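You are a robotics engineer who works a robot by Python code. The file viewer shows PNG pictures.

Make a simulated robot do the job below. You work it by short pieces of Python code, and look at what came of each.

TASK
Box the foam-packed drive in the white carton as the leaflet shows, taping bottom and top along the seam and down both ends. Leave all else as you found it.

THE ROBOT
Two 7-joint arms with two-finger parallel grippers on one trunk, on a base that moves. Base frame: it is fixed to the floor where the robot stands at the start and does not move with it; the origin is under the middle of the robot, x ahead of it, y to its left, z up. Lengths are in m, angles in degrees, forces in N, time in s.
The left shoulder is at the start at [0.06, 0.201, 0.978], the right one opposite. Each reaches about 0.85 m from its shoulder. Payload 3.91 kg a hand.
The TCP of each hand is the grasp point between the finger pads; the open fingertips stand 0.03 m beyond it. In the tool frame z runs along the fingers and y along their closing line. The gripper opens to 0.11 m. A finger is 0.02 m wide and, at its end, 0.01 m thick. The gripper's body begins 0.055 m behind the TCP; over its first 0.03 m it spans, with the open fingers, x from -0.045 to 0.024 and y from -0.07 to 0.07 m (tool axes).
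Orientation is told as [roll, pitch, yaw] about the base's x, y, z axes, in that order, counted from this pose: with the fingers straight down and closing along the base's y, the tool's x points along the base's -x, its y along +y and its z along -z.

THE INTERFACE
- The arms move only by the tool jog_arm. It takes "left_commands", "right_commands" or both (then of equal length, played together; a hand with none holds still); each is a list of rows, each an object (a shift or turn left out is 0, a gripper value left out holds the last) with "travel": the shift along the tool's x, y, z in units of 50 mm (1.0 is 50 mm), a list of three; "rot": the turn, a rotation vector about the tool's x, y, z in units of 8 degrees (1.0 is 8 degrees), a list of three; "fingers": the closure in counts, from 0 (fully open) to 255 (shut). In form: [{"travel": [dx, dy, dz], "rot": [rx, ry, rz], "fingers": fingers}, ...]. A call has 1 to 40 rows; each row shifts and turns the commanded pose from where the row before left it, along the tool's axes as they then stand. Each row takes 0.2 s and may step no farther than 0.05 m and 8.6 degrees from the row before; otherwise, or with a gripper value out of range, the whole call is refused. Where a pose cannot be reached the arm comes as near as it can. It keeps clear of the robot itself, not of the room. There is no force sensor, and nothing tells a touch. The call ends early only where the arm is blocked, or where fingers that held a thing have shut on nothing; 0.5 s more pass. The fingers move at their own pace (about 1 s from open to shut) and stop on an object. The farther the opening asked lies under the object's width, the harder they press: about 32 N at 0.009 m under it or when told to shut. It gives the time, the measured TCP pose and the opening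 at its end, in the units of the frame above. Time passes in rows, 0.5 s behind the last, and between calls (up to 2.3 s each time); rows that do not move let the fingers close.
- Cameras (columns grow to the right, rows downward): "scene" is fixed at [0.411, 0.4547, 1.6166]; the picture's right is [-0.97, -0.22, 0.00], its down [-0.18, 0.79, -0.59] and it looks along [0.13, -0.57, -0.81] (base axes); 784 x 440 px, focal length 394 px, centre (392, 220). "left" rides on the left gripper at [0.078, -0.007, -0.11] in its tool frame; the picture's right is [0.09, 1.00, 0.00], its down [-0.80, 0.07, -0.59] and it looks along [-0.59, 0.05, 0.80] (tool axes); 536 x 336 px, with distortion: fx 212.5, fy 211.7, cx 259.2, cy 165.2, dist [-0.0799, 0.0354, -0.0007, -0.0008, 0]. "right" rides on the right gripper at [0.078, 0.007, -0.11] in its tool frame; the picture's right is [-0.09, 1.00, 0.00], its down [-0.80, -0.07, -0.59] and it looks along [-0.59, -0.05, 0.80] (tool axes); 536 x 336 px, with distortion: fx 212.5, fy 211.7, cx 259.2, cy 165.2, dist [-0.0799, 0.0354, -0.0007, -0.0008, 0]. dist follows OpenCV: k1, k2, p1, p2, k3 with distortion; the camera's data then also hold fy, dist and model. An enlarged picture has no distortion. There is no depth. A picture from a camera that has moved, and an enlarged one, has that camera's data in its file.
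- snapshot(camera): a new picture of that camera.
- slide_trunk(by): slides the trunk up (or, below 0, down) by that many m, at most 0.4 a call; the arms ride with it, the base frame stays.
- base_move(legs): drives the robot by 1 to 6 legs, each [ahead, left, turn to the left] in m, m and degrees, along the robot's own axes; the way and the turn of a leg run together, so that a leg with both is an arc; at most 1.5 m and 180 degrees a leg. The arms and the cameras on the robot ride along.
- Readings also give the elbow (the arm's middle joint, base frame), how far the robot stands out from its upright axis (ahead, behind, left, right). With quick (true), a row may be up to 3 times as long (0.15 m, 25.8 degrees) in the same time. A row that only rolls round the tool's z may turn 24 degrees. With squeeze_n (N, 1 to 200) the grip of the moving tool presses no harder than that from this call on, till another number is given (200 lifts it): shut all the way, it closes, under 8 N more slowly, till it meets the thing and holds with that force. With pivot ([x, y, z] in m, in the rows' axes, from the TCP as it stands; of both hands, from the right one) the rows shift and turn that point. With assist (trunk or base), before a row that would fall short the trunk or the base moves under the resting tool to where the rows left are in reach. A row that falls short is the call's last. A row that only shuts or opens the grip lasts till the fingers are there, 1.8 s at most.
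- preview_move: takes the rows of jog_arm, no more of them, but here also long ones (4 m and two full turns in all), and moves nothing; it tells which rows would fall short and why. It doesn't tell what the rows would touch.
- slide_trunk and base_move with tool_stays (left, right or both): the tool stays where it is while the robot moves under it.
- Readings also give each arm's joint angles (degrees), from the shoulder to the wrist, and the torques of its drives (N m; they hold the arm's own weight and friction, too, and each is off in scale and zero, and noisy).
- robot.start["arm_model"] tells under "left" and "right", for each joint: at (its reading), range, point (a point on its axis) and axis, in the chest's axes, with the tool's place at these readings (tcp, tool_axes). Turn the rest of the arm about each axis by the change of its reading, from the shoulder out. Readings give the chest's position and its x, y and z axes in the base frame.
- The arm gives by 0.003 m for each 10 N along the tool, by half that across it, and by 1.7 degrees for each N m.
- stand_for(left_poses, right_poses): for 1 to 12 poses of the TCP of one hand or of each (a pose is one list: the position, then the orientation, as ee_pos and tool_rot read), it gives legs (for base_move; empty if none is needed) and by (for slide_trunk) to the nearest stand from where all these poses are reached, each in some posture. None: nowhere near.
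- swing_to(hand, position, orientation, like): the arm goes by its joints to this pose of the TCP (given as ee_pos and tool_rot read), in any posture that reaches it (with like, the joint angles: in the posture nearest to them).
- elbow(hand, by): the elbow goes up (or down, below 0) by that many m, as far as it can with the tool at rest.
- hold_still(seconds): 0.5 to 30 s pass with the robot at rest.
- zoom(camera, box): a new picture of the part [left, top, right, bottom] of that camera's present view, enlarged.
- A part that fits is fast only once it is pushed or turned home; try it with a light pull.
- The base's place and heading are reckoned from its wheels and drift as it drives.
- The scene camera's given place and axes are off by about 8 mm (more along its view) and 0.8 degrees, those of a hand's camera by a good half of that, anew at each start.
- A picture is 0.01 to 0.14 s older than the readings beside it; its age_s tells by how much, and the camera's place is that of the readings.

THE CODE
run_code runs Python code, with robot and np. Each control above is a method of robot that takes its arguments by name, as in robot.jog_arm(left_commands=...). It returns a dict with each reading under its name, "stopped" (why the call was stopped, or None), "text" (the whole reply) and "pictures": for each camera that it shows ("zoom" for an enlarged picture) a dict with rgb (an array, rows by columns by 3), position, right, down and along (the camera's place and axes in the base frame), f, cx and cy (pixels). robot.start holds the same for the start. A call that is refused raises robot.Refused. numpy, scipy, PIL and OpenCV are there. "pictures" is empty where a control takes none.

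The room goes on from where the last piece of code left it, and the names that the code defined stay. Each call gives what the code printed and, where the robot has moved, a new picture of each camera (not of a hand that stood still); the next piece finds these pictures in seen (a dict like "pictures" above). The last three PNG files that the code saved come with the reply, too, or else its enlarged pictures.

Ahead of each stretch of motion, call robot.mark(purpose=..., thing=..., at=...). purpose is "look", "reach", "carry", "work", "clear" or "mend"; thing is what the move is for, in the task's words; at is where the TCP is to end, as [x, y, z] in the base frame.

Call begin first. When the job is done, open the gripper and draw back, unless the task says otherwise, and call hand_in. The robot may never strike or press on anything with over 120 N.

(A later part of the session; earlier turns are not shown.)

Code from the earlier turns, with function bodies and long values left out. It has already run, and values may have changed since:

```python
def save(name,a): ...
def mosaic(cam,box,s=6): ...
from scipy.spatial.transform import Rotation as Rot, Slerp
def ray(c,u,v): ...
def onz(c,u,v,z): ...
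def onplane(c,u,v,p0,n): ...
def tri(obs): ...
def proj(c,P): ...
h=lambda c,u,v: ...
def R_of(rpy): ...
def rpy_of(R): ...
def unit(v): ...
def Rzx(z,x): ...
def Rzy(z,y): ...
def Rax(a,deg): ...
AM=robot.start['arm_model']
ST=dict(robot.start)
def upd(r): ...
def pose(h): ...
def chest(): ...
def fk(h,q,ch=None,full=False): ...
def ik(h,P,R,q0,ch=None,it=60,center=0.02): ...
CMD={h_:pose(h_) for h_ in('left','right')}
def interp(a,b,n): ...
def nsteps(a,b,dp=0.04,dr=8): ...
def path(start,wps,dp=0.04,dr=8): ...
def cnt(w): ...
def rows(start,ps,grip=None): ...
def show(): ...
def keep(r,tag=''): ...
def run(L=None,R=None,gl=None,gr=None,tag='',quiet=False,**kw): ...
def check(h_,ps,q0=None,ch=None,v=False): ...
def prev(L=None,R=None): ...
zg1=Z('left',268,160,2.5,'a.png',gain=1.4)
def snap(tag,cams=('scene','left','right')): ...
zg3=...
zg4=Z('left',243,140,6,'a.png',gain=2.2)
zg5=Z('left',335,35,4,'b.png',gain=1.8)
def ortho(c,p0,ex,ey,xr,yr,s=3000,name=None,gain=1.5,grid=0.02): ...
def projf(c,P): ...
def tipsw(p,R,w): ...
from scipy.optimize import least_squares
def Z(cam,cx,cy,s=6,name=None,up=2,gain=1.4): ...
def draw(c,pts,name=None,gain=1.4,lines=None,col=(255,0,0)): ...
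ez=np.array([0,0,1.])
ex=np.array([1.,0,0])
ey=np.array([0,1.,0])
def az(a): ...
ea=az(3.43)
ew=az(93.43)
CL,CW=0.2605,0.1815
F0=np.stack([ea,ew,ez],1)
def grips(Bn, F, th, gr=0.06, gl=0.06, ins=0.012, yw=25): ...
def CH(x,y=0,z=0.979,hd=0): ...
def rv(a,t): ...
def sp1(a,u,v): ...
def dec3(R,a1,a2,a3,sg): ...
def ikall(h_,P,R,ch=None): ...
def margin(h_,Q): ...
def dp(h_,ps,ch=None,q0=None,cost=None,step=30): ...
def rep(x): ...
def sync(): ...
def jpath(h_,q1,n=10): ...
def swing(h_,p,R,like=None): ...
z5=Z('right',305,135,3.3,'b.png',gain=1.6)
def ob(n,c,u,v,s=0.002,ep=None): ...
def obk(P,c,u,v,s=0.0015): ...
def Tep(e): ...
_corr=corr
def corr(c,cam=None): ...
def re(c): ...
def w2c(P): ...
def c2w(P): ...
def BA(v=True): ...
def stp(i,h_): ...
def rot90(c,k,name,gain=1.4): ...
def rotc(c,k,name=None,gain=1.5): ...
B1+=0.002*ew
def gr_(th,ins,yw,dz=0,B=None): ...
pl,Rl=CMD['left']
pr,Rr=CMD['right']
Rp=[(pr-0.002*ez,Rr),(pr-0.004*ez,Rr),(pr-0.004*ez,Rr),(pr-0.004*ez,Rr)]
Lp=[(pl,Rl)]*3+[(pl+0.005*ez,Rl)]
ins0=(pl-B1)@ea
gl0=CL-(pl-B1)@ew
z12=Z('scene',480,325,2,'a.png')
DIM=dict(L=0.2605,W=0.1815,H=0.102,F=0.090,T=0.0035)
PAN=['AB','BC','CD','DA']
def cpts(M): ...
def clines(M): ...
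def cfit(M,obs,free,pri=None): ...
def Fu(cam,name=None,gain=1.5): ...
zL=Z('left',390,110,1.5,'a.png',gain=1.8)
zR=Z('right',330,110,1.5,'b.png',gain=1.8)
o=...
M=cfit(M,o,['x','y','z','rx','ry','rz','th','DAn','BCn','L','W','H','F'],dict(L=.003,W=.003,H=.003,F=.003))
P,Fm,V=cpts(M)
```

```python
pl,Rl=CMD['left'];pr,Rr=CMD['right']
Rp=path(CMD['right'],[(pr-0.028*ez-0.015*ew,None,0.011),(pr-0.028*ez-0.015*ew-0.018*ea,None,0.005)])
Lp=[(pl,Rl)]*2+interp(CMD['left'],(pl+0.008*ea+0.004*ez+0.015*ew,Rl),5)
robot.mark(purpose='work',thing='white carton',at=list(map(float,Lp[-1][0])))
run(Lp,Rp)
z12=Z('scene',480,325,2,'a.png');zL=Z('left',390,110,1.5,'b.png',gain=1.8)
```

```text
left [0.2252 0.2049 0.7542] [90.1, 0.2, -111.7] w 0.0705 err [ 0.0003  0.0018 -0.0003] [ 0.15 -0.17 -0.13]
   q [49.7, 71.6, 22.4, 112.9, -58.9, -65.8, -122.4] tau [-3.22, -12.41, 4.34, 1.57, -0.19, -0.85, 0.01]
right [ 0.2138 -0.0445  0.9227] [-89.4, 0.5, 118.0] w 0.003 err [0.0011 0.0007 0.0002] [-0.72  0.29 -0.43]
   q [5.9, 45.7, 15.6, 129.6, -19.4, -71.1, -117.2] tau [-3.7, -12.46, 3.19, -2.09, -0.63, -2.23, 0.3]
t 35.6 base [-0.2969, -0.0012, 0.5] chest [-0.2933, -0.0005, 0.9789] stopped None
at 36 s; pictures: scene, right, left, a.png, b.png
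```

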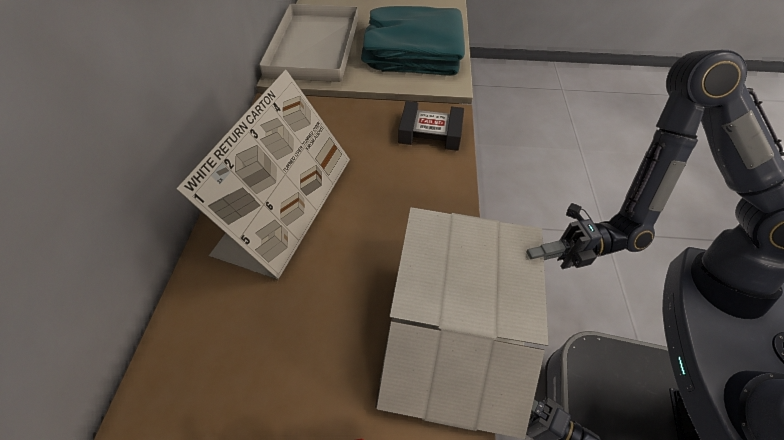

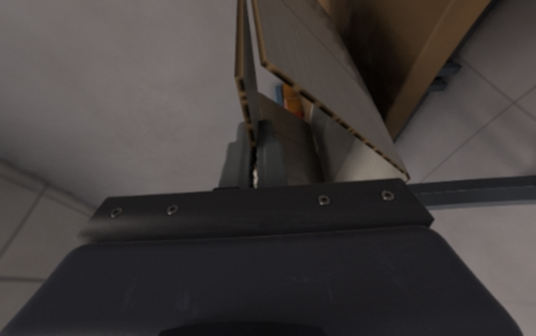

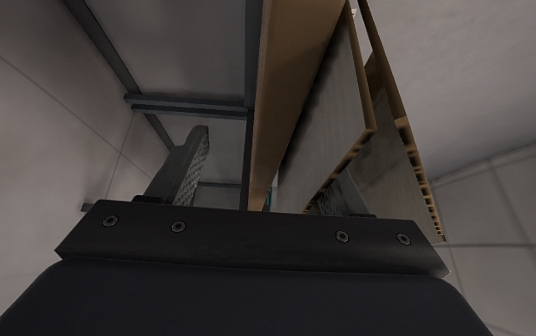

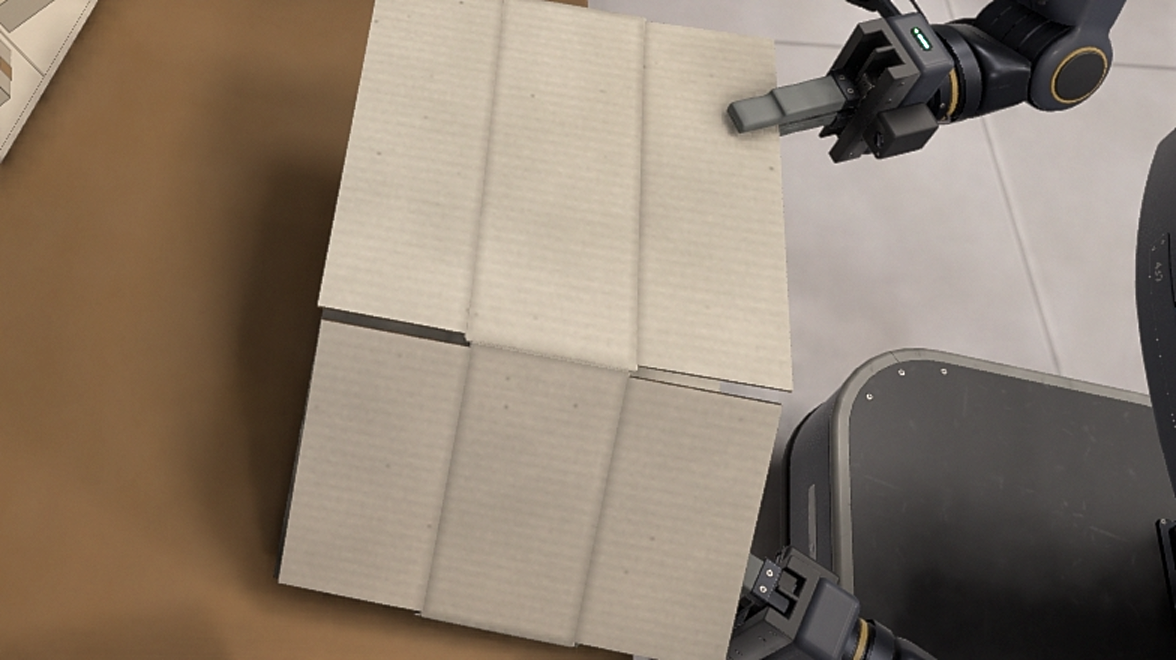

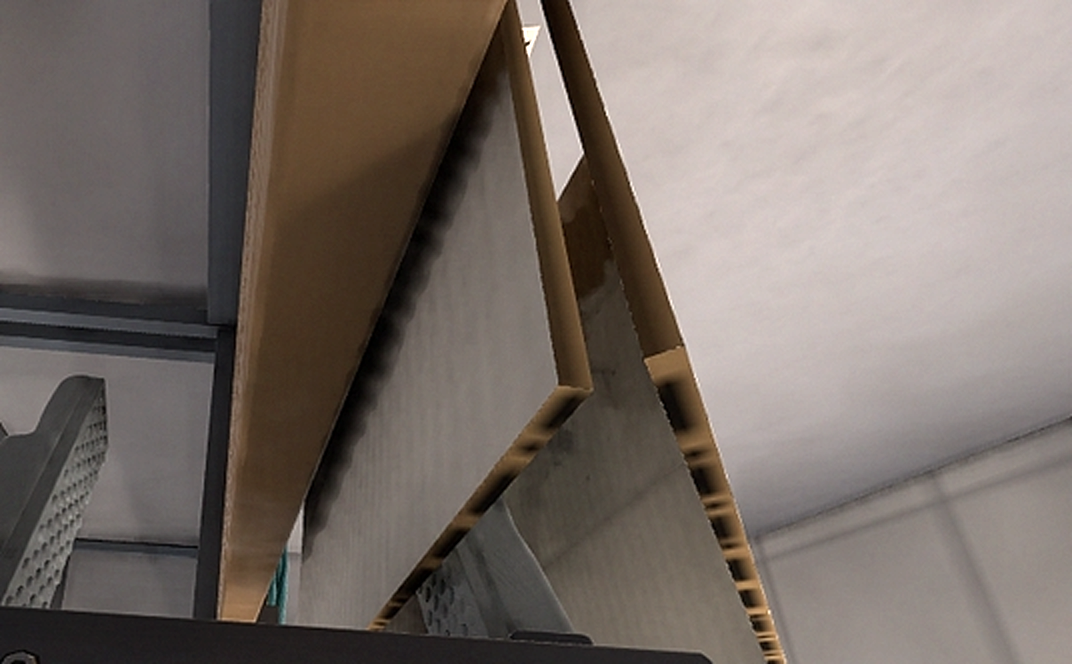

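```python
pl,Rl=CMD['left']
Lp=[(pl-d2*ea+d*ez,Rl) for d,d2 in((0,0.004),(0.004,0.007),(0.014,0.008),(0.024,0.008),(0.034,0.008),(0.036,0.008),(0.036,0.008))]
robot.mark(purpose='work',thing='white carton',at=list(map(float,Lp[-1][0])))
run(Lp,gl={1:0})
z12=Z('scene',480,325,1.85,'a.png');zL=Z('left',310,110,1.5,'b.png',gain=1.8);zR=Z('right',330,110,1.5,'c.png',gain=1.8)
```

```text
left [0.2162 0.205  0.7898] [90.0, -0.1, -111.8] w 0.0031 err [-0.0007  0.0023 -0.0007] [-0.09  0.04 -0.23]
   q [49.7, 65.5, 24.0, 118.8, -55.8, -65.4, -122.7] tau [-3.66, -11.44, 3.99, 1.14, -0.59, -0.82, -0.18]
right [ 0.213  -0.0452  0.9246] [-89.5, 0.0, 118.3] w 0.0026 err [0.0003 0.     0.0021] [-0.24  0.44 -0.13]
   q [6.4, 45.7, 15.6, 129.6, -20.3, -71.0, -116.5] tau [-4.06, -11.81, 3.04, -1.67, -0.45, -1.94, 0.01]
t 37.2 base [-0.2969, -0.0012, 0.5] chest [-0.2934, -0.0005, 0.9789] stopped None
at 37 s; pictures: scene, left, a.png, b.png, c.png
```

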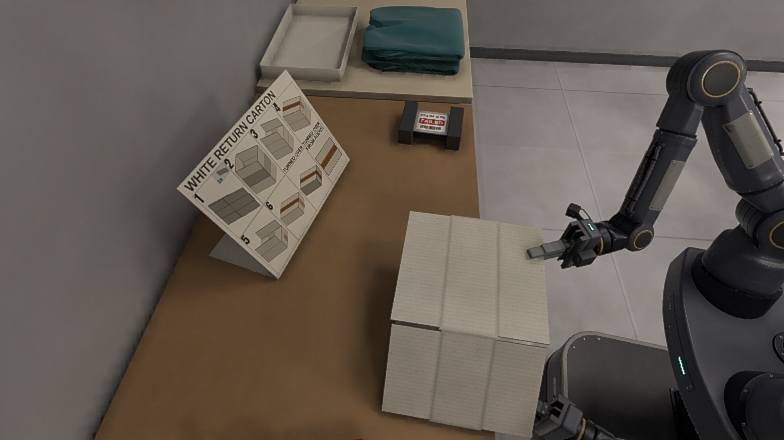

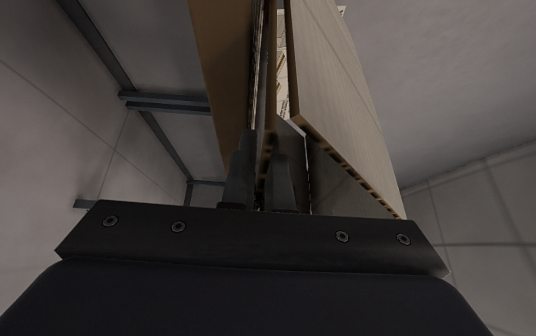

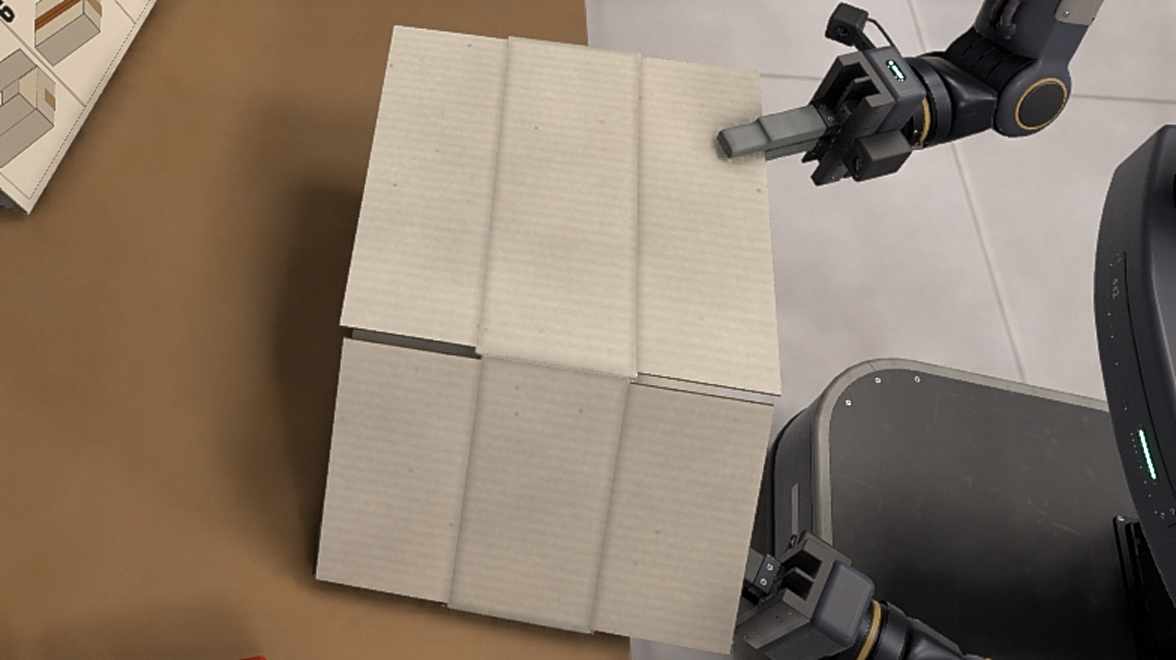

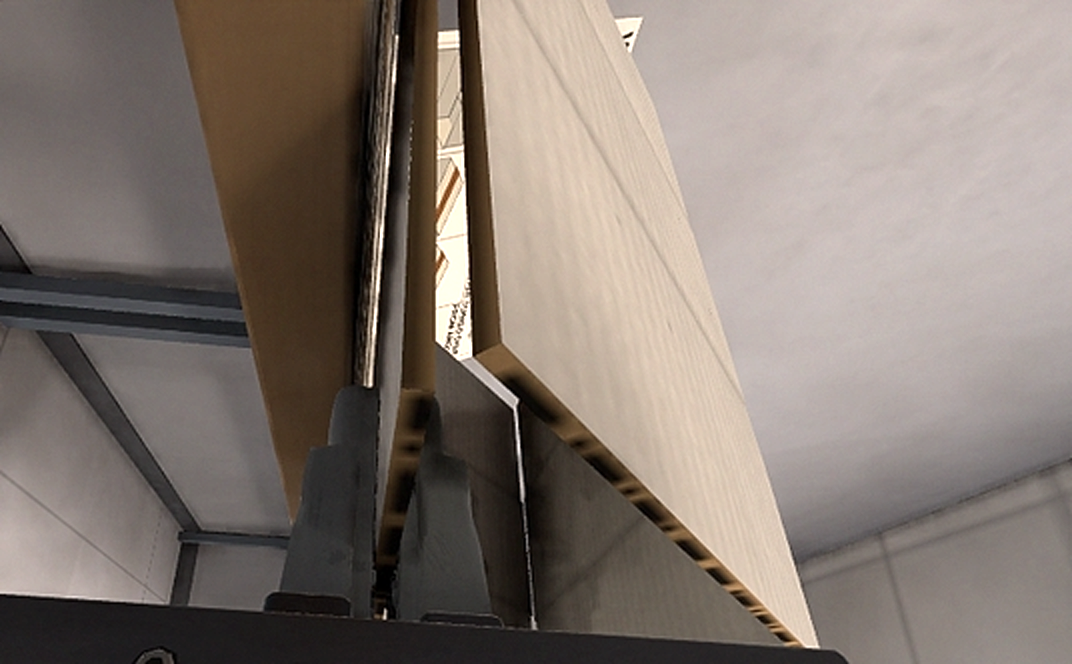

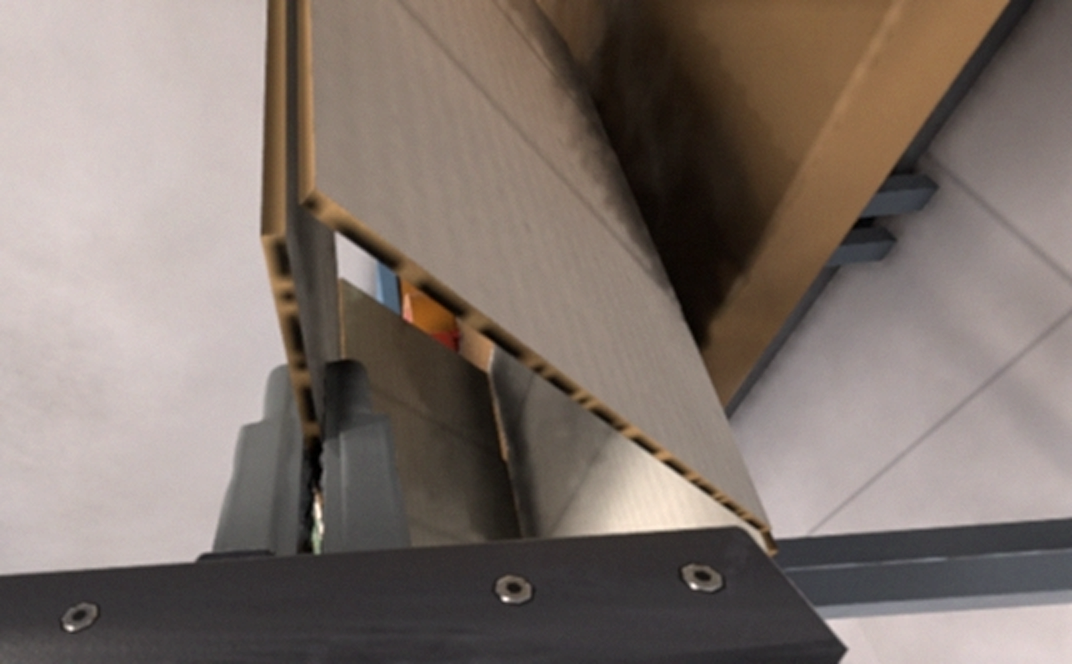

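```python
o=[('DAnAt',z12,760,73),('DAfAt',z12,394,26),('DAnAh',z12,640,56),('DAfAh',z12,508,39),('DAnDt',z12,781,393),('DAnDh',z12,637,373),('DAfDh',z12,477,346),('DAfDt',z12,341,324),('CDfDt',z12,344,339),('CDnDt',z12,774,405),('CDfCt',z12,316,578),('CDnCt',z12,729,654),('CDnCh',z12,593,631),('CDfCh',z12,449,604),
('CDnCt',zL,500,344),('BCnCi',zL,433,391),('DAfAi',zL,520,403),('DAnAt',zR,261,235),('ABnAt',zR,316,192),('ABnBt',zR,771,530)]
M=cfit(M,o,['x','y','z','rx','ry','rz','th','DAn','BCn','L','W','H','F'],dict(L=.003,W=.003,H=.003,F=.003))
P,Fm,V=cpts(M)
print('left grip rel C corner',Fm.T@(pose('left')[0]-P['BCnCi']),'right rel A',Fm.T@(pose('right')[0]-P['DAnAt']))
print(Fm.T@(pose('right')[0]-pose('left')[0]))
```

```text
{'x': 0.3426, 'y': 0.0922, 'z': 0.8558, 'rx': -0.0042, 'ry': 0.0084, 'rz': 0.0074, 'th': 45.5, 'DAn': -0.6, 'BCn': -2.5, 'L': 0.2589, 'W': 0.1822, 'H': 0.1028, 'F': 0.0901}
[0.9 0.3 1.6 1.6 1.3 0.8 0.6 0.8 1.4 1.2 1.1 0.5 1.9 1.5 1.1 0.5 3.2 0.9 1.6 1. ]
[[ 0.9977  0.0672 -0.0087]
 [-0.0672  0.9977 -0.0036]
 [ 0.0084  0.0042  1.    ]]
left grip rel C corner [ 0.0236 -0.069   0.0007] right rel A [ 0.0024  0.0617 -0.0005]
[-0.0212 -0.2499  0.1337]
at 37 s; pictures: none, as the robot has not moved
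```

```python
TZ=0.779
g3=_corr(zg3,'left');g4=_corr(zg4,'left');g1=_corr(zg1,'left');g5=_corr(zg5,'left')
def circ(c,uvs,z):
    Pn=np.array([onz(c,u,v,z)[:2] for u,v in uvs]);s=np.linalg.lstsq(np.c_[2*Pn,np.ones(len(Pn))],(Pn**2).sum(1),rcond=None)[0]
    return s[:2],np.sqrt(s[2]+s[:2]@s[:2])
for z in(0.829,0.831,0.833):
    print(z,'roll',circ(g3,[(516,340),(650,473),(892,280),(760,145),(580,210),(830,410)],z),'core',circ(g3,[(571,345),(680,437),(832,300),(725,210)],z))
    print('  roller',circ(g4,[(331,450),(440,543),(541,475),(430,388),(370,521),(510,417)],z),'blade',onz(g4,680,478,z),onz(g4,635,401,z))
for z in(0.781,0.783,0.785): print('roller bottom',circ(g4,[(398,152),(420,133),(455,121),(490,121)],z),onz(g4,600,128,z),onz(g4,880,135,z))
print('tape top',onz(g4,600,379,0.831),onz(g4,1060,386,0.831))
z5c=re(z5)
for uv in((293,318),(344,314),(303,462),(360,462)): 
    print([onplane(z5c,*uv,p0,az(65)) for p0 in([0.59,0.40,0],[0.47,0.355,0])])
print('roller',[onplane(z5c,*uv,[0.76,0.44,0],az(45)) for uv in((266,142),(270,142),(335,136),(342,136))])
ortho(g1,[0,0,0.825],ex,ey,(0.44,0.70),(0.32,0.48),s=4000,name='a.png');
```

```text
0.829 roll (array([0.644 , 0.4559]), np.float64(0.05432186758328265)) core (array([0.6439, 0.456 ]), np.float64(0.0379817503912304))
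  roller (array([0.7665, 0.4419]), np.float64(0.012308457391399977)) blade [0.7452 0.461  0.829 ] [0.7414 0.4488 0.829 ]
0.831 roll (array([0.6437, 0.4546]), np.float64(0.05381645122255641)) core (array([0.6436, 0.4547]), np.float64(0.03762836419686064))
  roller (array([0.765 , 0.4407]), np.float64(0.012193938211257213)) blade [0.7439 0.4597 0.831 ] [0.7402 0.4476 0.831 ]
0.833 roll (array([0.6434, 0.4533]), np.float64(0.05331103486183463)) core (array([0.6433, 0.4534]), np.float64(0.037274978002484194))
  roller (array([0.7636, 0.4395]), np.float64(0.012079419031075496)) blade [0.7426 0.4583 0.833 ] [0.7389 0.4463 0.833 ]
roller bottom (array([0.7638, 0.4401]), np.float64(0.012593138914530278)) [0.7442 0.4414 0.781 ] [0.7174 0.4645 0.781 ]
roller bottom (array([0.7626, 0.4392]), np.float64(0.0124973586246181)) [0.7431 0.4405 0.783 ] [0.7165 0.4634 0.783 ]
roller bottom (array([0.7615, 0.4382]), np.float64(0.012401578334796302)) [0.7421 0.4396 0.785 ] [0.7157 0.4623 0.785 ]
tape top [0.7411 0.4427 0.831 ] [0.7016 0.4757 0.831 ]
[array([0.5984, 0.3961, 0.822 ]), array([0.5463, 0.3194, 0.8225])]
[array([0.5983, 0.3961, 0.7904]), array([0.5462, 0.3195, 0.7945])]
[array([0.5174, 0.4338, 0.8224]), array([0.4743, 0.353 , 0.8229])]
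[array([0.515 , 0.435 , 0.7874]), array([0.4722, 0.354 , 0.7918])]
roller [array([0.7696, 0.4304, 0.831 ]), array([0.7695, 0.4305, 0.8282]), array([0.7696, 0.4304, 0.7829]), array([0.7693, 0.4307, 0.7781])]
at 37 s; pictures: a.png
```

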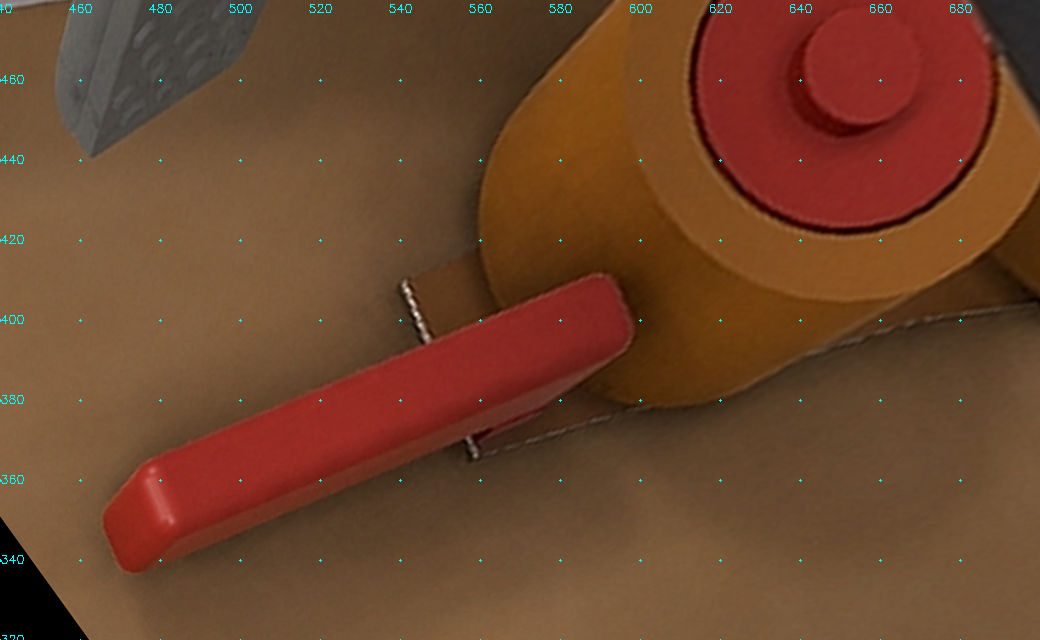

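```python
PHI=50;GF,GT,GU=-0.238,0.031,0.006
def gunframe(d,tau):
    t_=np.radians(tau);f=-(np.cos(t_)*ez-np.sin(t_)*d);t=-np.cos(t_)*d-np.sin(t_)*ez;return np.stack([f,t,np.cross(f,t)],1)
ph=np.radians(PHI)
GRIP=(np.array([GF,GT,GU]),Rzx([np.sin(ph),0,-np.cos(ph)],[np.cos(ph),0,np.sin(ph)]))
def gun2tcp(Pr,G): return Pr+G@GRIP[0],G@GRIP[1]
def tcp2gun(p,R): G=R@GRIP[1].T;return p-G@GRIP[0],G
HS=np.array([[0,0,0.01,0.02],[0,0,-0.03,0.025],[0,0.035,-0.085,0.04],[0,-0.035,-0.085,0.04],[-0.025,0,-0.085,0.03],[0,0,-0.14,0.04],[0,0,-0.205,0.055],[0.087,0,-0.122,0.026],[0.05,0,-0.125,0.02]])
GS=np.array([[-0.105,0.059,0,0.06],[0,0,0.015,0.015],[0,0,-0.015,0.015],[-0.04,0.02,0,0.03],[-0.18,0.031,0,0.03]])
def hsph(p,R): return np.c_[p+HS[:,:3]@R.T,HS[:,3]]
def gsph(p,R): Pr,G=tcp2gun(p,R);return np.c_[Pr+GS[:,:3]@G.T,GS[:,3]]
def shoulder(h_,ch): return ch[0]+ch[1]@np.array(AM[h_]['point'][1])
def asph(S,El,W):
    El=np.atleast_2d(El);return np.stack([S+(El-S)*s for s in(0.4,0.6,0.8,1)]+[El+(W-El)*s for s in(0.2,0.4,0.6,0.8)],1)
def sdist(A,B): return (np.linalg.norm(A[:,None,:3]-B[None,:,:3],axis=2)-A[:,None,3]-B[None,:,3]).min()
def tapepath(c,d,zt,t0=-5,t1=-35,t2=-62,drop=0.04):
    e=0.1315+0.012
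    w=[(-e,-drop,t0),(-e,0,t0),(-0.13,0.012,t0),(-0.09,0.012,t0),(-0.05,0.012,t0-5),(0.0,0.012,t0-15),(0.05,0.012,t1),(0.1,0.012,t1-15),(0.13,0.012,t2),(e,0,t2),(e,-drop-0.02,t2),(e+0.01,-drop-0.02,-35),(e+0.02,-drop-0.02,-15)]
    return [gun2tcp(np.r_[c[:2],zt+z]+s*d,gunframe(d,t)) for s,z,t in w]
c=np.array([0.43,0,0]);res=[]
import itertools,time
t0=time.time()
for al,bx,by,cz in itertools.product((55,70,85,100),(-0.2,-0.12,-0.04),(-0.25,-0.15,-0.05,0.05),(1.05,1.14)):
    ch=CH(bx,by,cz);Q,i=dp('left',tapepath(c,az(al),0.975),ch)
    if Q is not None: res.append((i['cost'],al,bx,by,cz,i['margin'],Q[0].round(),Q[-3].round()))
res.sort(key=lambda r:r[0]);print(time.time()-t0,len(res))
for r in res[:45:2]:print(*r)
G0=np.stack([az(22.3),az(112.3),ez],1);PR0=np.array([0.764,0.440,0.806])
for bx,by in((-0.12,-0.05),(-0.04,-0.15)):
    Q,El,W=ikall('left',*gun2tcp(PR0,G0),CH(bx,by,1.1));print(Q[::6].round())
```

```text
2.0530004501342773 52
4.4 70 -0.12 0.05 1.05 [ 84.  35.  33.  46.  79.  32. 111.] [-22.  57.  65.  68. -85.  78.  61.] [ 45.  83. 112.  52. -58.  79.  11.]
4.6 85 -0.04 -0.05 1.05 [ 35.  29.  54.  48. 139.  56. 132.] [-88.  38. -54.  86.  -6.  47.  40.] [-91. -55. -93.  88.  -9.  55.  -6.]
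5.0 100 -0.04 -0.25 1.05 [ 35.  32.  66.  54. 120.  33. 129.] [ 89. -51.  81.  98.  36.  48.  -1.] [ 90.  35.  42.  69.  36.  78. -37.]
5.2 70 -0.04 0.05 1.05 [69. 35. 32. 58. 83. 31. 99.] [-25.  50.  64.  80. -81.  80.  73.] [ 60.  83. 111.  76. -55.  74.  19.]
5.3 85 -0.12 -0.15 1.05 [ 61.  43.  34.  41.  81.  28. 106.] [  6.  43.  73.  86. -83.  79.  66.] [ 67.  75. 111.  48. -47.  84.   3.]
5.5 85 -0.12 -0.05 1.05 [ 58.  39.  32.  63.  79.  30. 103.] [-14.  50.  62.  73. -85.  81.  69.] [ 71.  79. 111.  72. -53.  70.  18.]
5.6 70 -0.12 0.05 1.14 [ 80.  27.  36.  51.  65.  34. 101.] [-15.  66.  70.  80. -99.  77.  71.] [ 49.  91. 109.  54. -60.  76.   4.]
5.6 100 -0.04 -0.15 1.05 [ 32.  31.  52.  43. 110.  39. 124.] [ 88. -52.  95.  89.  23.  50.  21.] [ 92.  22.  41.  94.  47.  68. -48.]
5.9 100 -0.12 -0.05 1.05 [ 44.  42.  49.  48. 148.  49. 134.] [-72.  59. -65.  59.  14.  59.  38.] [-83. -42. -98. 102.  11.  35. -15.]
6.1 100 -0.2 -0.15 1.05 [ 52.  40.  31.  43.  76.  30. 111.] [-10.  55.  57.  54. -88.  81.  61.] [ 77.  78. 114.  69. -57.  66.  20.]
6.3 85 -0.12 -0.15 1.14 [58. 33. 33. 48. 67. 31. 96.] [ 12.  55.  77.  97. -97.  78.  76.] [ 69.  85. 112.  50. -53.  82.  -2.]
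6.3 100 -0.2 -0.15 1.14 [ 50.  29.  31.  60.  63.  31. 100.] [  -1.   63.   66.   67. -101.   79.   72.] [ 79.  89. 113.  71. -62.  64.  14.]
6.4 70 -0.04 0.05 1.14 [66. 26. 37. 47. 69. 33. 88.] [-18.  60.  68.  92. -95.  79.  84.] [ 63.  92. 106.  77. -58.  71.  11.]
6.6 85 -0.04 -0.15 1.14 [ 37.  36.  30.  41.  93.  38. 142.] [ 90. -34. 117. 111.  -3.  25.  30.] [ 85.  82. 105.  68. -42.  77.  -2.]
7.0 85 -0.12 0.05 1.05 [ 62.  33.  33.  42.  79.  29. 105.] [-34.  59.  48.  53. -81.  80.  67.] [ 67.  85. 113.  88. -66.  62.  34.]
7.3 55 -0.04 0.05 1.14 [86. 29. 38. 36. 67. 24. 98.] [ -8.  64.  82. 102. -97.  80.  74.] [ 38.  89. 104.  39. -52.  89.  -8.]
7.6 100 -0.12 -0.15 1.14 [37. 29. 30. 45. 68. 31. 87.] [  2.  54.  64.  86. -96.  80.  85.] [ 92.  89. 112.  85. -58.  64.  15.]
7.9 100 -0.04 -0.15 1.14 [ 29.  29.  44.  32. 108.  51. 116.] [ 90. -54. 103. 101.  25.  34.  23.] [ 94.  35.  44.  95.  41.  58. -55.]
8.6 100 -0.04 -0.25 1.14 [ 25.  32.  28.  41.  87.  36. 123.] [ 99. -31. 113. 110. -14.  26.  41.] [ 99.  86. 116.  71. -49.  79.   2.]
9.2 100 -0.04 -0.05 1.05 [ 63.  23.  73.  36. 115.  43.  95.] [-53.  37.  -1.  75. -49.  66.  77.] [-66. -61. -74. 113. -25.  41.  13.]
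9.6 100 -0.12 -0.05 1.14 [36. 26. 32. 39. 70. 31. 86.] [-17.  59.  52.  71. -92.  80.  86.] [ 93.  92. 109. 104. -69.  53.  32.]
10.1 100 -0.2 -0.05 1.05 [ 69.  37.  35.  15.  63.  26. 121.] [ -56.   81. -110.   33.   69.   77.   26.] [ -8.  45. -72.  89. 101.  89. -51.]
10.6 85 -0.04 -0.25 1.14 [ 34.  41.  32.  31.  96.  18. 136.] [ 95. -15. 115. 118. -25.  24.  35.] [ 75.  77. 104.  34. -40.  96. -16.]
[[  61.  118.  111.   79.   14.  -60.   30.]
 [  63.  104.   91.   79.   23.  -55.   48.]
 [  61.   89.   72.   79.   30.  -48.   66.]
 [  54.   76.   52.   79.   34.  -40.   85.]
 [  43.   67.   29.   79.   34.  -31.  108.]
 [  27.   63.    3.   79.   24.  -23.  138.]
 [   6.   68.  -31.   79.   -7.  -20. -163.]
 [  -5.   77.  -54.   79.  -27.  -24. -122.]
 [ -11.   90.  -74.   79.  -34.  -33.  -93.]
 [ -13.  105.  -92.   79.  -33.  -42.  -72.]
 [  62.  113.  104.   79. -163.   59. -144.]
 [  63.   99.   84.   79. -155.   53. -126.]
 [  59.   85.   65.   79. -149.   46. -108.]
 [  51.   73.   45.   79. -146.   37.  -88.]
 [  38.   65.   21.   79. -148.   28.  -64.]
 [  22.   63.   -6.   79. -162.   21.  -29.]
 [  -7.   82.  -61.   79.  149.   27.   69.]
 [ -12.   95.  -80.   79.  146.   36.   94.]
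 [ -13.  110.  -99.   79.  148.   44.  115.]
 [-124.  -78. -125.   79.   33.  -42.   82.]
 [-126.  -76. -128.   79. -146.   40.  -95.]]
[[  76.  118.  114.   85.   26.  -58.   15.]
 [  80.  103.   95.   85.   32.  -50.   33.]
 [  79.   87.   76.   85.   35.  -41.   53.]
 [  73.   73.   57.   85.   33.  -31.   76.]
 [  61.   62.   34.   85.   21.  -23.  110.]
 [  44.   57.    7.   85.   -5.  -21.  155.]
 [  20.   61.  -30.   85.  -31.  -28. -152.]
 [   8.   71.  -54.   85.  -36.  -38. -126.]
 [   1.   85.  -74.   85.  -34.  -47. -105.]
 [  -1.  100.  -92.   85.  -28.  -56.  -87.]
 [   2.  116. -111.   85.  -20.  -63.  -69.]
 [  79.  108.  101.   85. -150.   53. -153.]
 [  80.   92.   82.   85. -145.   44. -134.]
 [  75.   77.   64.   85. -145.   34. -112.]
 [  65.   65.   42.   85. -154.   25.  -83.]
 [  29.   58.  -17.   85.  156.   24.   11.]
 [  13.   65.  -43.   85.  146.   33.   42.]
 [   4.   78.  -64.   85.  145.   42.   65.]
 [  -1.   93.  -83.   85.  149.   52.   84.]
 [  -0.  108. -101.   85.  156.   60.  102.]
 [-104.  -80. -113.   85.   35.  -36.   64.]
 [-113.  -67. -134.   85.   29.  -27.   91.]
 [-105.  -77. -116.   85. -145.   34. -112.]
 [-115.  -65. -138.   85. -154.   25.  -83.]]
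at 37 s; pictures: none, as the robot has not moved
```

```python
def holdpose(c,d,s,zt,a,pit,lat=0.0):
    zt_=az(a)*np.cos(np.radians(pit))-ez*np.sin(np.radians(pit));return np.r_[c[:2],zt+0.008]+s*d+lat*np.cross(ez,d)-0.03*zt_,zt_
res=[];t0=time.time()
for al,bx,by,cz in itertools.product((55,70,85),(-0.2,-0.12,-0.06),(-0.15,-0.05,0.05,0.12),(1.05,)):
    ch=CH(bx,by,cz);d=az(al);tp=tapepath(c,d,0.975);Q,i=dp('left',tp,ch,cost=lambda i,El,W:3*(El[:,1]<by+0.15))
    if Q is None or i['cost']>12: continue
    SL=shoulder('left',ch);SR=shoulder('right',ch)
    LS=np.vstack([np.vstack([hsph(*tp[k]),gsph(*tp[k]),np.c_[asph(SL,i['E'][k],tp[k][0]-0.205*tp[k][1][:,2])[0],[0.055]*8]]) for k in range(5)])
    best=[]
    for a,pit,sg in itertools.product((-20,0,20,40,100,130,160),(15,25,40,55),(1,-1)):
        p,z_=holdpose(c,d,0.01,0.975,a,pit);R=Rzx(z_,sg*ez);Qr,El,W=ikall('right',p,R,ch)
        if len(Qr)==0: continue
        ok=(margin('right',Qr).min(1)>15)&(Qr[:,1]>-10)
        if not ok.any(): continue
        dh=sdist(hsph(p,R),LS);A=asph(SR,El[ok],W);da=(np.linalg.norm(A[:,:,None]-LS[None,None,:,:3],axis=3)-LS[:,3]-0.055).min((1,2))
        k=da.argmax();best.append((round(min(dh+0.02,da[k]),3),round(dh,3),a,pit,sg,Qr[ok][k].round(),int((da>0.02).sum())))
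    best.sort(key=lambda r:-r[0]);print(al,bx,by,i['cost'],*[' '.join(map(str,b)) for b in best[:2]],sep=' | ')
```

```text
55 | -0.06 | 0.05 | 11.1 | 0.041 0.021 -20 25 1 [-90.  66. -59. 119. 102. -22. 142.] 29 | 0.041 0.021 -20 25 -1 [-90.  66. -59. 119. 102. -22. -38.] 29
55 | -0.06 | 0.12 | 8.1 | 0.041 0.021 -20 25 1 [ -86.   63.  -65.  128. -116.   19.   -5.] 11 | 0.041 0.021 -20 25 -1 [-86.  63. -65. 128.  64. -19.  -5.] 11
70 | -0.12 | -0.05 | 9.1 | 0.045 0.025 -20 15 1 [-69.  66. -29.  95.  93. -55. 140.] 22 | 0.045 0.025 -20 15 -1 [-69.  66. -29.  95.  93. -55. -40.] 22
70 | -0.12 | 0.05 | 4.4 | 0.039 0.025 -20 15 1 [-71.  62. -42. 111.  79. -44. 157.] 10 | 0.039 0.025 -20 15 -1 [-71.  62. -42. 111.  79. -44. -23.] 10
70 | -0.06 | -0.05 | 5.3 | 0.045 0.025 -20 15 1 [-76.  63. -27. 103.  96. -59. 144.] 18 | 0.045 0.025 -20 15 -1 [-76.  63. -27. 103.  96. -59. -36.] 18
70 | -0.06 | 0.05 | 4.9 | 0.045 0.025 -20 15 1 [-79.  60. -41. 120. -98.  47. -20.] 9 | 0.045 0.025 -20 15 -1 [-79.  60. -41. 120.  83. -47. -20.] 9
85 | -0.2 | -0.05 | 4.7 | 0.05 0.03 -20 15 1 [ -10.   81.   54.   81.   33. -100.  107.] 40 | 0.05 0.03 -20 15 -1 [ -10.   81.   54.   81.   33. -100.  -73.] 40
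85 | -0.12 | -0.15 | 5.3 | 0.05 0.03 -20 15 1 [-56.  72.  -1.  74.  86. -77. 127.] 22 | 0.05 0.03 -20 15 -1 [-56.  72.  -1.  74.  86. -77. -53.] 22
85 | -0.12 | -0.05 | 5.5 | 0.044 0.024 0 25 1 [ -78.   61.  -47.  108. -113.   22.  -22.] 37 | 0.044 0.024 0 25 -1 [-78.  61. -47. 108.  67. -22. -22.] 37
85 | -0.06 | -0.15 | 4.7 | 0.033 0.013 20 15 1 [-13.  69.  47. 113.  29. -82. 117.] 9 | 0.033 0.013 20 15 -1 [-13.  69.  47. 113.  29. -82. -63.] 9
85 | -0.06 | -0.05 | 6.7 | 0.044 0.024 0 25 1 [-84.  56. -43. 117.  72. -29. 155.] 39 | 0.044 0.024 0 25 -1 [-84.  56. -43. 117.  72. -29. -25.] 39
at 37 s; pictures: none, as the robot has not moved
```

```python
def trunk(by,**k):
    r=upd(robot.slide_trunk(by=by,**k))
    for h_ in CMD:
        if k.get('tool_stays') not in(h_,'both'): CMD[h_]=(CMD[h_][0]+by*ez,CMD[h_][1])
    return r
def base(legs,**k):
    b0=np.array(ST['robot x, y, heading']);r=upd(robot.base_move(legs=legs,**k));b1=np.array(ST['robot x, y, heading']);R=Rax(ez,b1[2]-b0[2]+1e-9)
    for h_ in CMD:
        if k.get('tool_stays') not in(h_,'both'): CMD[h_]=(R@(CMD[h_][0]-np.r_[b0[:2],0])+np.r_[b1[:2],0],R@CMD[h_][1])
    return r
RLc=F0.T@CMD['left'][1];RRc=F0.T@CMD['right'][1];rel0=F0.T@(CMD['right'][0]-CMD['left'][0]);print(rel0)
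Wc=0.182;th0=46.0
def two(pl,F,th):
    t=np.radians(th);t0=np.radians(th0);rel=rel0+Wc*np.array([0,np.cos(t0)-np.cos(t),np.sin(t)-np.sin(t0)])
    return (pl,F@RLc),(pl+F@rel,F@RRc)
robot.mark(purpose='carry',thing='white carton',at=[0.135,0.11,1.07])
trunk(0.10);show()
pl0=CMD['left'][0];Lp=[];Rp=[]
for s in np.linspace(0,1,21)[1:]:
    be=90*s;pl=pl0*(1-s)+np.array([0.135,0.11,1.07])*s;pl[2]=pl0[2]+(1.07-pl0[2])*np.sin(np.radians(be))
    l,r_=two(pl,Rax(ez,-3.43*s)@Rax(ew,be)@F0,th0+(90-th0)*s);Lp.append(l);Rp.append(r_)
print(rep(dp('left',Lp,q0=np.array(ST['left_joint angles']))),rep(dp('right',Rp,q0=np.array(ST['right_joint angles']))))
print(prev(Lp,Rp))
```

```text
[-0.019  -0.2472  0.132 ]
left [0.2163 0.2045 0.8885] [89.9, -0.1, -111.9] w 0.0031 err [-0.0006  0.0018 -0.002 ] [-0.06  0.13 -0.33]
   q [50.2, 66.0, 24.5, 118.7, -56.1, -65.0, -123.1] tau [-3.59, -12.58, 4.87, 1.7, -0.43, -0.94, -0.21]
right [ 0.2135 -0.0451  1.0245] [-89.5, 0.2, 118.3] w 0.0026 err [0.0008 0.0001 0.002 ] [-0.41  0.34 -0.13]
   q [6.3, 45.9, 15.6, 129.6, -20.2, -71.3, -116.7] tau [-4.12, -11.82, 2.9, -1.53, -0.41, -1.86, 0.08]
t 39.0 base [-0.2969, -0.0012, 0.5] chest [-0.2938, 0.0007, 1.0784] stopped None
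(np.float64(7.3), array([ 81.,  57.,  92.,  20., 115.,  53.,  49.]), np.float64(14.0), array([  48.,   61.,   26.,  123.,  -49.,  -62., -123.]), array([ 21.,  23.,  41., 102., -12.,  60., -68.])) (np.float64(4.4), array([104.,  66., 131.,  23., 143.,  37.,  53.]), np.float64(12.0), array([   4.,   40.,   16.,  129.,  -16.,  -62., -113.]), array([-17.,  52.,  -3.,  48.,   7.,  78., -75.]))
every row is in reach
at 39 s; pictures: scene, right, left
```

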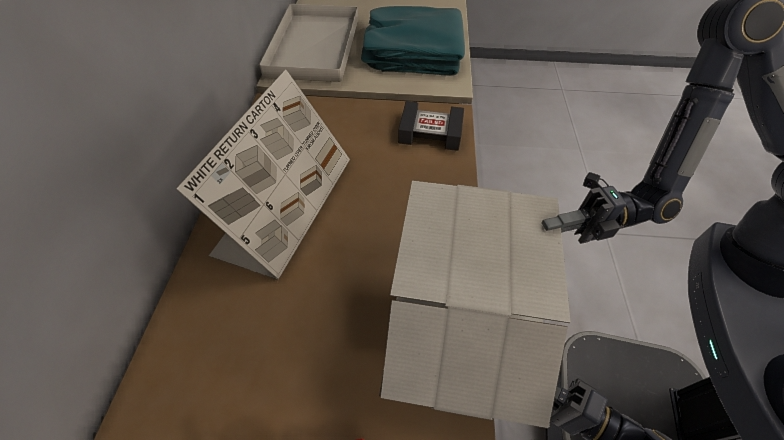

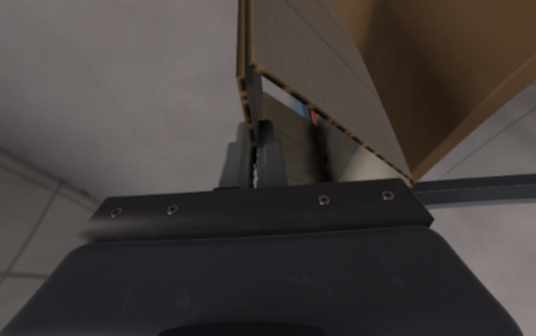

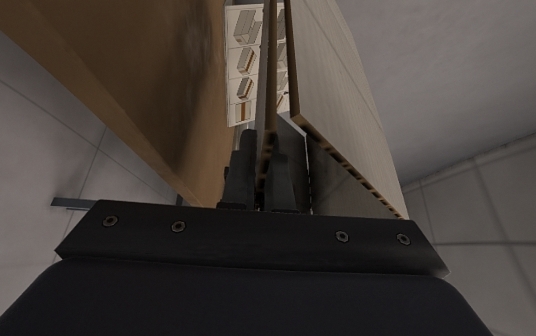

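```python
run(Lp,Rp)
```

```text
left [0.1352 0.1121 1.0687] [-0.2, -24.9, -89.8] w 0.0031 err [ 0.0002  0.0021 -0.0013] [0.1  0.18 0.12]
   q [14.6, 20.3, 31.0, 101.8, -6.4, 59.6, -72.2] tau [-3.43, -10.04, 4.35, -4.85, 0.64, -0.11, -0.16]
right [ 0.3196 -0.0109  1.0897] [0.2, -25.2, 90.1] w 0.0026 err [ 0.0015 -0.0001  0.0007] [0.2  0.18 0.18]
   q [-25.6, 54.1, -23.9, 47.0, 24.6, 81.1, -82.5] tau [-6.04, -15.7, 0.05, -6.45, 0.34, -0.23, 0.09]
t 43.5 base [-0.2969, -0.0012, 0.5] chest [-0.2932, 0.0002, 1.0771] stopped None
at 43 s; pictures: scene, right, left
```

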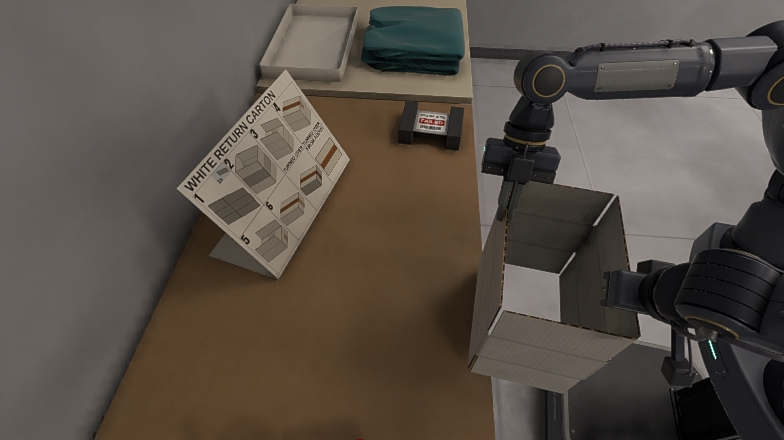

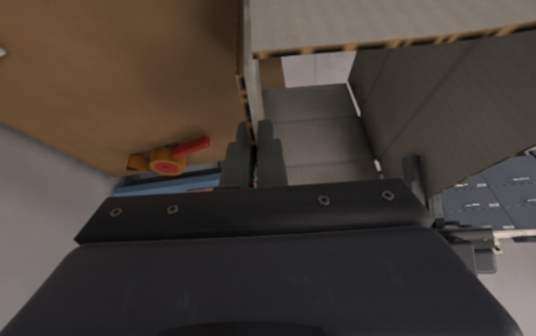

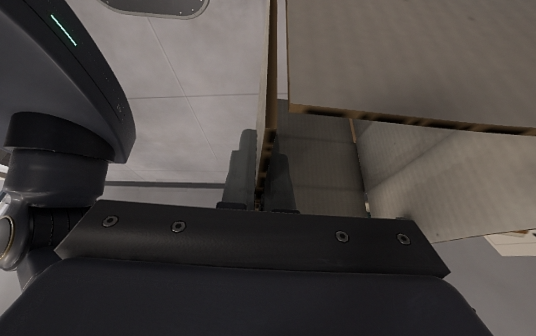

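```python
FREE=[('left',[-42.5,20.6,5.4,107.9,-16.5,67.6,56.3],[-2.11,-6.45,1.64,-5.2,0.15,0.05,0.01]),
('left',[-13.6,11.8,-15.5,97.4,-22.6,64.9,36.3],[-3.16,-6.95,1.58,-5.3,-0.07,-0.12,0.01]),
('left',[5.0,56.9,-16.2,26.2,-10.8,84.7,31.1],[-6.05,-17.3,-0.03,-6.05,-0.02,-0.13,-0.02]),
('left',[86.5,78.2,53.5,135.2,-56.1,-38.3,-150.9],[-1.5,-9.2,4.6,3.65,-0.57,-0.56,-0.03]),
('left',[39.6,92.6,39.6,115.4,-32.8,-85.7,-157.3],[-4.19,-10.44,5.93,3.07,-0.86,-0.36,-0.03]),
('right',[21.0,-4.9,-5.6,107.2,-19.6,69.6,-21.0],[-0.96,-5.77,1.35,-5.67,0.01,0.03,0.04]),
('right',[23.7,52.8,-2.4,126.5,-51.9,-81.9,-106.0],[-3.06,-12.28,1.6,0.52,-0.25,-1.65,-0.01]),
('right',[14.7,68.5,10.2,118.2,-16.1,-91.3,-121.0],[-4.02,-13.16,2.41,0.37,-0.4,-1.42,0.02])]
def greg(h_,q):
    p,R,pts,axs=fk(h_,q,CH(0),True);Y=np.zeros((7,3))
    for k,(v,n) in enumerate(((unit(pts[3]-pts[1]),3),(unit(pts[5]-pts[3]),4),(R[:,2],7))): Y[:n,k]=axs[:n]@np.cross(v,ez)
    return Y
GP={}
def gfit():
    Y=np.vstack([greg(h_,q) for h_,q,t in FREE]);T=np.concatenate([t for h_,q,t in FREE]);w=np.tile([1,1,1,1,5,5,5],len(FREE))
    GP['m']=np.linalg.lstsq(Y*w[:,None],T*w,rcond=None)[0]
    for h_ in('left','right'):
        G=np.array([greg(h_,q)@GP['m'] for a,q,t in FREE if a==h_]);T=np.array([t for a,q,t in FREE if a==h_]);o=[]
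        for j in range(7):
            s=0.25 if j<4 else 0.05
            A=np.vstack([np.c_[G[:,j],np.ones(len(G))]/s,[[1/0.06,0],[0,1/s]]]);o.append(np.linalg.lstsq(A,np.r_[(T[:,j]-G[:,j])/s,0,0],rcond=None)[0])
        GP[h_]=np.array(o)
gfit();print(GP)
def tres(h_,st=None):
    st=st or ST;q=st[h_+'_joint angles'];return (np.array(st[h_+'_joint torques'])-GP[h_][:,1])/(1+GP[h_][:,0])-greg(h_,q)@GP['m']
def wrench(h_,at=None,mom=False,st=None):
    # force that the surroundings put on the hand
    st=st or ST;p,R,pts,axs=fk(h_,st[h_+'_joint angles'],None,True);at=p if at is None else at
    J=np.cross(axs,at-pts);J=np.c_[J,axs] if mom else J;w=1/np.array([.3,.45,.3,.3,.06,.07,.04])
    A=np.vstack([J*w[:,None],np.eye(J.shape[1])/20])
    return np.linalg.lstsq(A,np.r_[-tres(h_,st)*w,np.zeros(J.shape[1])],rcond=None)[0].round(2)
def free(*hs):
    for h_ in hs: FREE.append((h_,ST[h_+'_joint angles'],ST[h_+'_joint torques']))
    gfit()
for h_ in CMD: print(h_,tres(h_),wrench(h_,mom=True))
```

```text
{'m': array([14.2901,  5.9702,  1.2802]), 'left': array([[ 0.0022,  0.0841],
       [ 0.0078,  0.1469],
       [ 0.0687, -0.0543],
       [ 0.0227,  0.2567],
       [-0.1236,  0.0735],
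       [-0.0391,  0.0467],
       [ 0.    , -0.01  ]]), 'right': array([[-0.0704,  0.3203],
       [ 0.0277,  0.0659],
       [-0.0585, -0.3704],
       [ 0.0728,  0.2282],
       [-0.111 ,  0.0634],
       [ 0.2208, -0.0489],
       [ 0.    ,  0.0125]])}
left [-0.177  -0.6747  1.0518 -0.1004  0.2018  0.0023 -0.15  ] [ 2.14 -0.15 -1.87  0.18  0.37 -0.  ]
right [-1.2753 -0.0483  0.0097 -0.1749 -0.2235 -0.0758  0.0775] [ 1.7  -1.72 -0.63  0.61  0.38  0.26]
at 43 s; pictures: none, as the robot has not moved
```

```python
Fs=Rax(ez,-3.43)@Rax(ew,90)@F0;plS=CMD['left'][0]
robot.mark(purpose='work',thing='white carton',at=list(map(float,two(plS,Fs,122)[1][0])))
run(R=[two(plS,Fs,t)[1] for t in np.linspace(90,122,6)[1:]])
for h_ in CMD: print(h_,tres(h_),wrench(h_,mom=True))
```

```text
left [0.135  0.1125 1.0689] [-0.1, -25.1, -89.8] w 0.0031 err [ 0.      0.0025 -0.0011] [-0.1   0.09  0.16]
   q [14.7, 20.3, 31.1, 101.8, -6.4, 59.5, -72.3] tau [-3.88, -9.31, 3.71, -5.13, 0.43, -0.26, -0.11]
right [0.2898 0.087  1.0899] [0.0, -25.1, 90.1] w 0.0026 err [-0.0006  0.0013  0.0009] [0.1 0.  0.1]
   q [-34.4, 56.9, -22.2, 47.7, 23.8, 76.4, -73.2] tau [-4.8, -15.35, 0.71, -6.77, 0.5, -0.03, 0.09]
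t 44.9 base [-0.2969, -0.0012, 0.5] chest [-0.2937, 0.0005, 1.0771] stopped None
left [-0.6257  0.0522  0.4489 -0.3727 -0.0379 -0.1514 -0.1   ] [-1.57  1.57 -0.55 -0.28 -0.12  0.17]
right [-0.2334  0.5439  0.7576 -0.3803 -0.013   0.1769  0.0775] [-4.55 -2.86 -1.34  0.71 -1.03 -0.4 ]
at 45 s; pictures: scene, right
```

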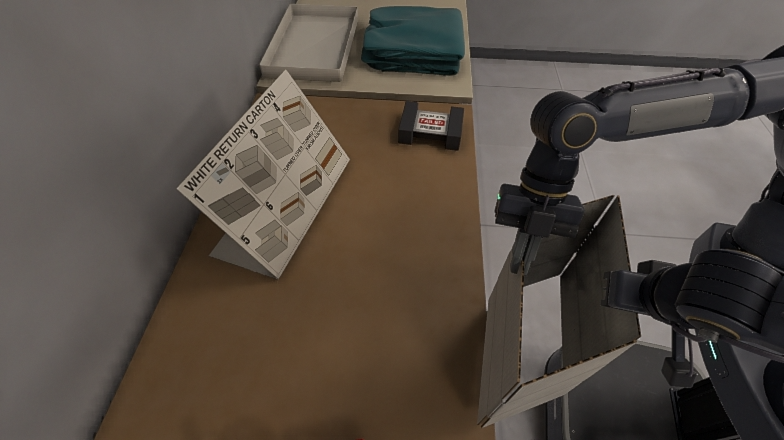

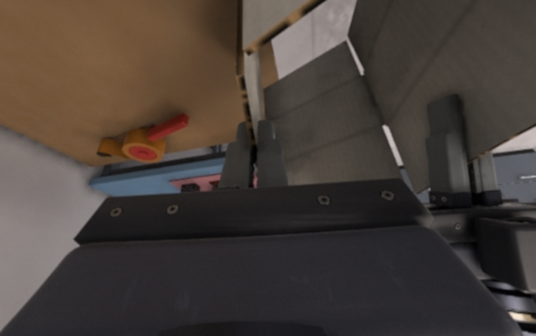

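```python
run(R=[two(plS,Fs,t)[1] for t in np.linspace(122,90,6)[1:]])
for h_ in CMD: print(h_,tres(h_),wrench(h_,mom=True))
robot.mark(purpose='carry',thing='white carton',at=[0.338,0.11,1.041])
base([[0.18,0,0]]);show()
pl0=CMD['left'][0];Fb=CMD['left'][1]@RLc.T
ps=path((pl0,Fb),[([0.338,0.11,1.052],Fs,0.012),([0.338,0.11,1.041],Fs,0.005)])
Lp,Rp=zip(*[two(p,F,90) for p,F in ps]);print(prev(Lp,Rp))
run(Lp,Rp)
for h_ in CMD: print(h_,tres(h_),wrench(h_,mom=True))
z12=Z('scene',410,310,2,'a.png')
```

```text
left [0.1351 0.1118 1.069 ] [-0.1, -25.0, -90.0] w 0.0031 err [ 0.0001  0.0018 -0.001 ] [ 0.    0.09 -0.04]
   q [14.6, 20.5, 31.1, 101.8, -6.5, 59.5, -72.4] tau [-2.89, -9.97, 3.58, -4.67, 0.45, -0.4, -0.08]
right [ 0.3177 -0.0108  1.0915] [-0.2, -25.2, 90.2] w 0.0026 err [-0.0004 -0.      0.0025] [ 0.2  -0.18  0.12]
   q [-25.7, 53.6, -23.7, 48.0, 24.2, 80.3, -82.6] tau [-5.72, -14.85, 0.29, -6.82, 0.33, 0.38, 0.09]
t 46.2 base [-0.2969, -0.0012, 0.5] chest [-0.2932, 0.0011, 1.0787] stopped None
left [ 0.3726 -0.5796  0.3192  0.0647 -0.0152 -0.2995 -0.07  ] [ 2.57 -0.99  0.15  0.32  0.76 -0.28]
right [-0.9567  0.6923  0.2479 -0.5177 -0.2307  0.4289  0.0775] [-5.49 -2.74 -2.5   1.03 -1.41 -0.57]
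left [0.3152 0.1135 1.0686] [-0.2, -25.0, -89.9] w 0.0031 err [-0.0017  0.0018 -0.0014] [-0.    0.18  0.02]
   q [14.7, 20.5, 31.0, 101.9, -6.5, 59.4, -72.4] tau [-3.34, -10.22, 3.6, -4.65, 0.53, -0.35, -0.03]
right [ 0.4986 -0.0095  1.0905] [0.0, -25.3, 90.0] w 0.0026 err [-0.0014 -0.0004  0.0015] [ 0.3  0.  -0. ]
   q [-25.7, 53.8, -23.7, 47.8, 24.3, 80.5, -82.5] tau [-5.77, -15.93, 0.34, -6.39, 0.3, 0.07, 0.02]
t 48.1 base [-0.115, 0.0005, 0.5] chest [-0.1141, -0.0003, 1.0777] stopped None
every row is in reach
left [0.3355 0.1104 1.0393] [-0.2, -25.1, -89.9] w 0.0031 err [-0.0025  0.0004 -0.0017] [-0.1   0.18  0.02]
   q [14.2, 26.1, 29.4, 100.1, -9.0, 56.1, -72.7] tau [-3.8, -9.97, 3.6, -4.53, 0.42, -0.06, 0.03]
right [ 0.5184 -0.012   1.0624] [-0.1, -25.0, 90.2] w 0.0026 err [-0.0027 -0.0012  0.0024] [ 0.   -0.09  0.16]
   q [-22.9, 58.5, -22.9, 43.0, 24.6, 80.2, -83.4] tau [-5.18, -16.0, 0.49, -6.95, 0.54, 0.2, 0.06]
t 49.8 base [-0.1152, 0.0005, 0.5] chest [-0.1139, 0.0014, 1.0793] stopped None
left [-0.1606  0.4191  0.0737 -0.0975 -0.0366  0.0519  0.04  ] [-1.62  0.95  0.23 -0.24 -0.34  0.12]
right [-0.0784  0.4962  0.4672 -0.6487  0.0073  0.2741  0.0475] [-7.93 -1.92 -2.07  0.56 -1.74 -0.76]
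at 50 s; pictures: scene, right, left, a.png
```

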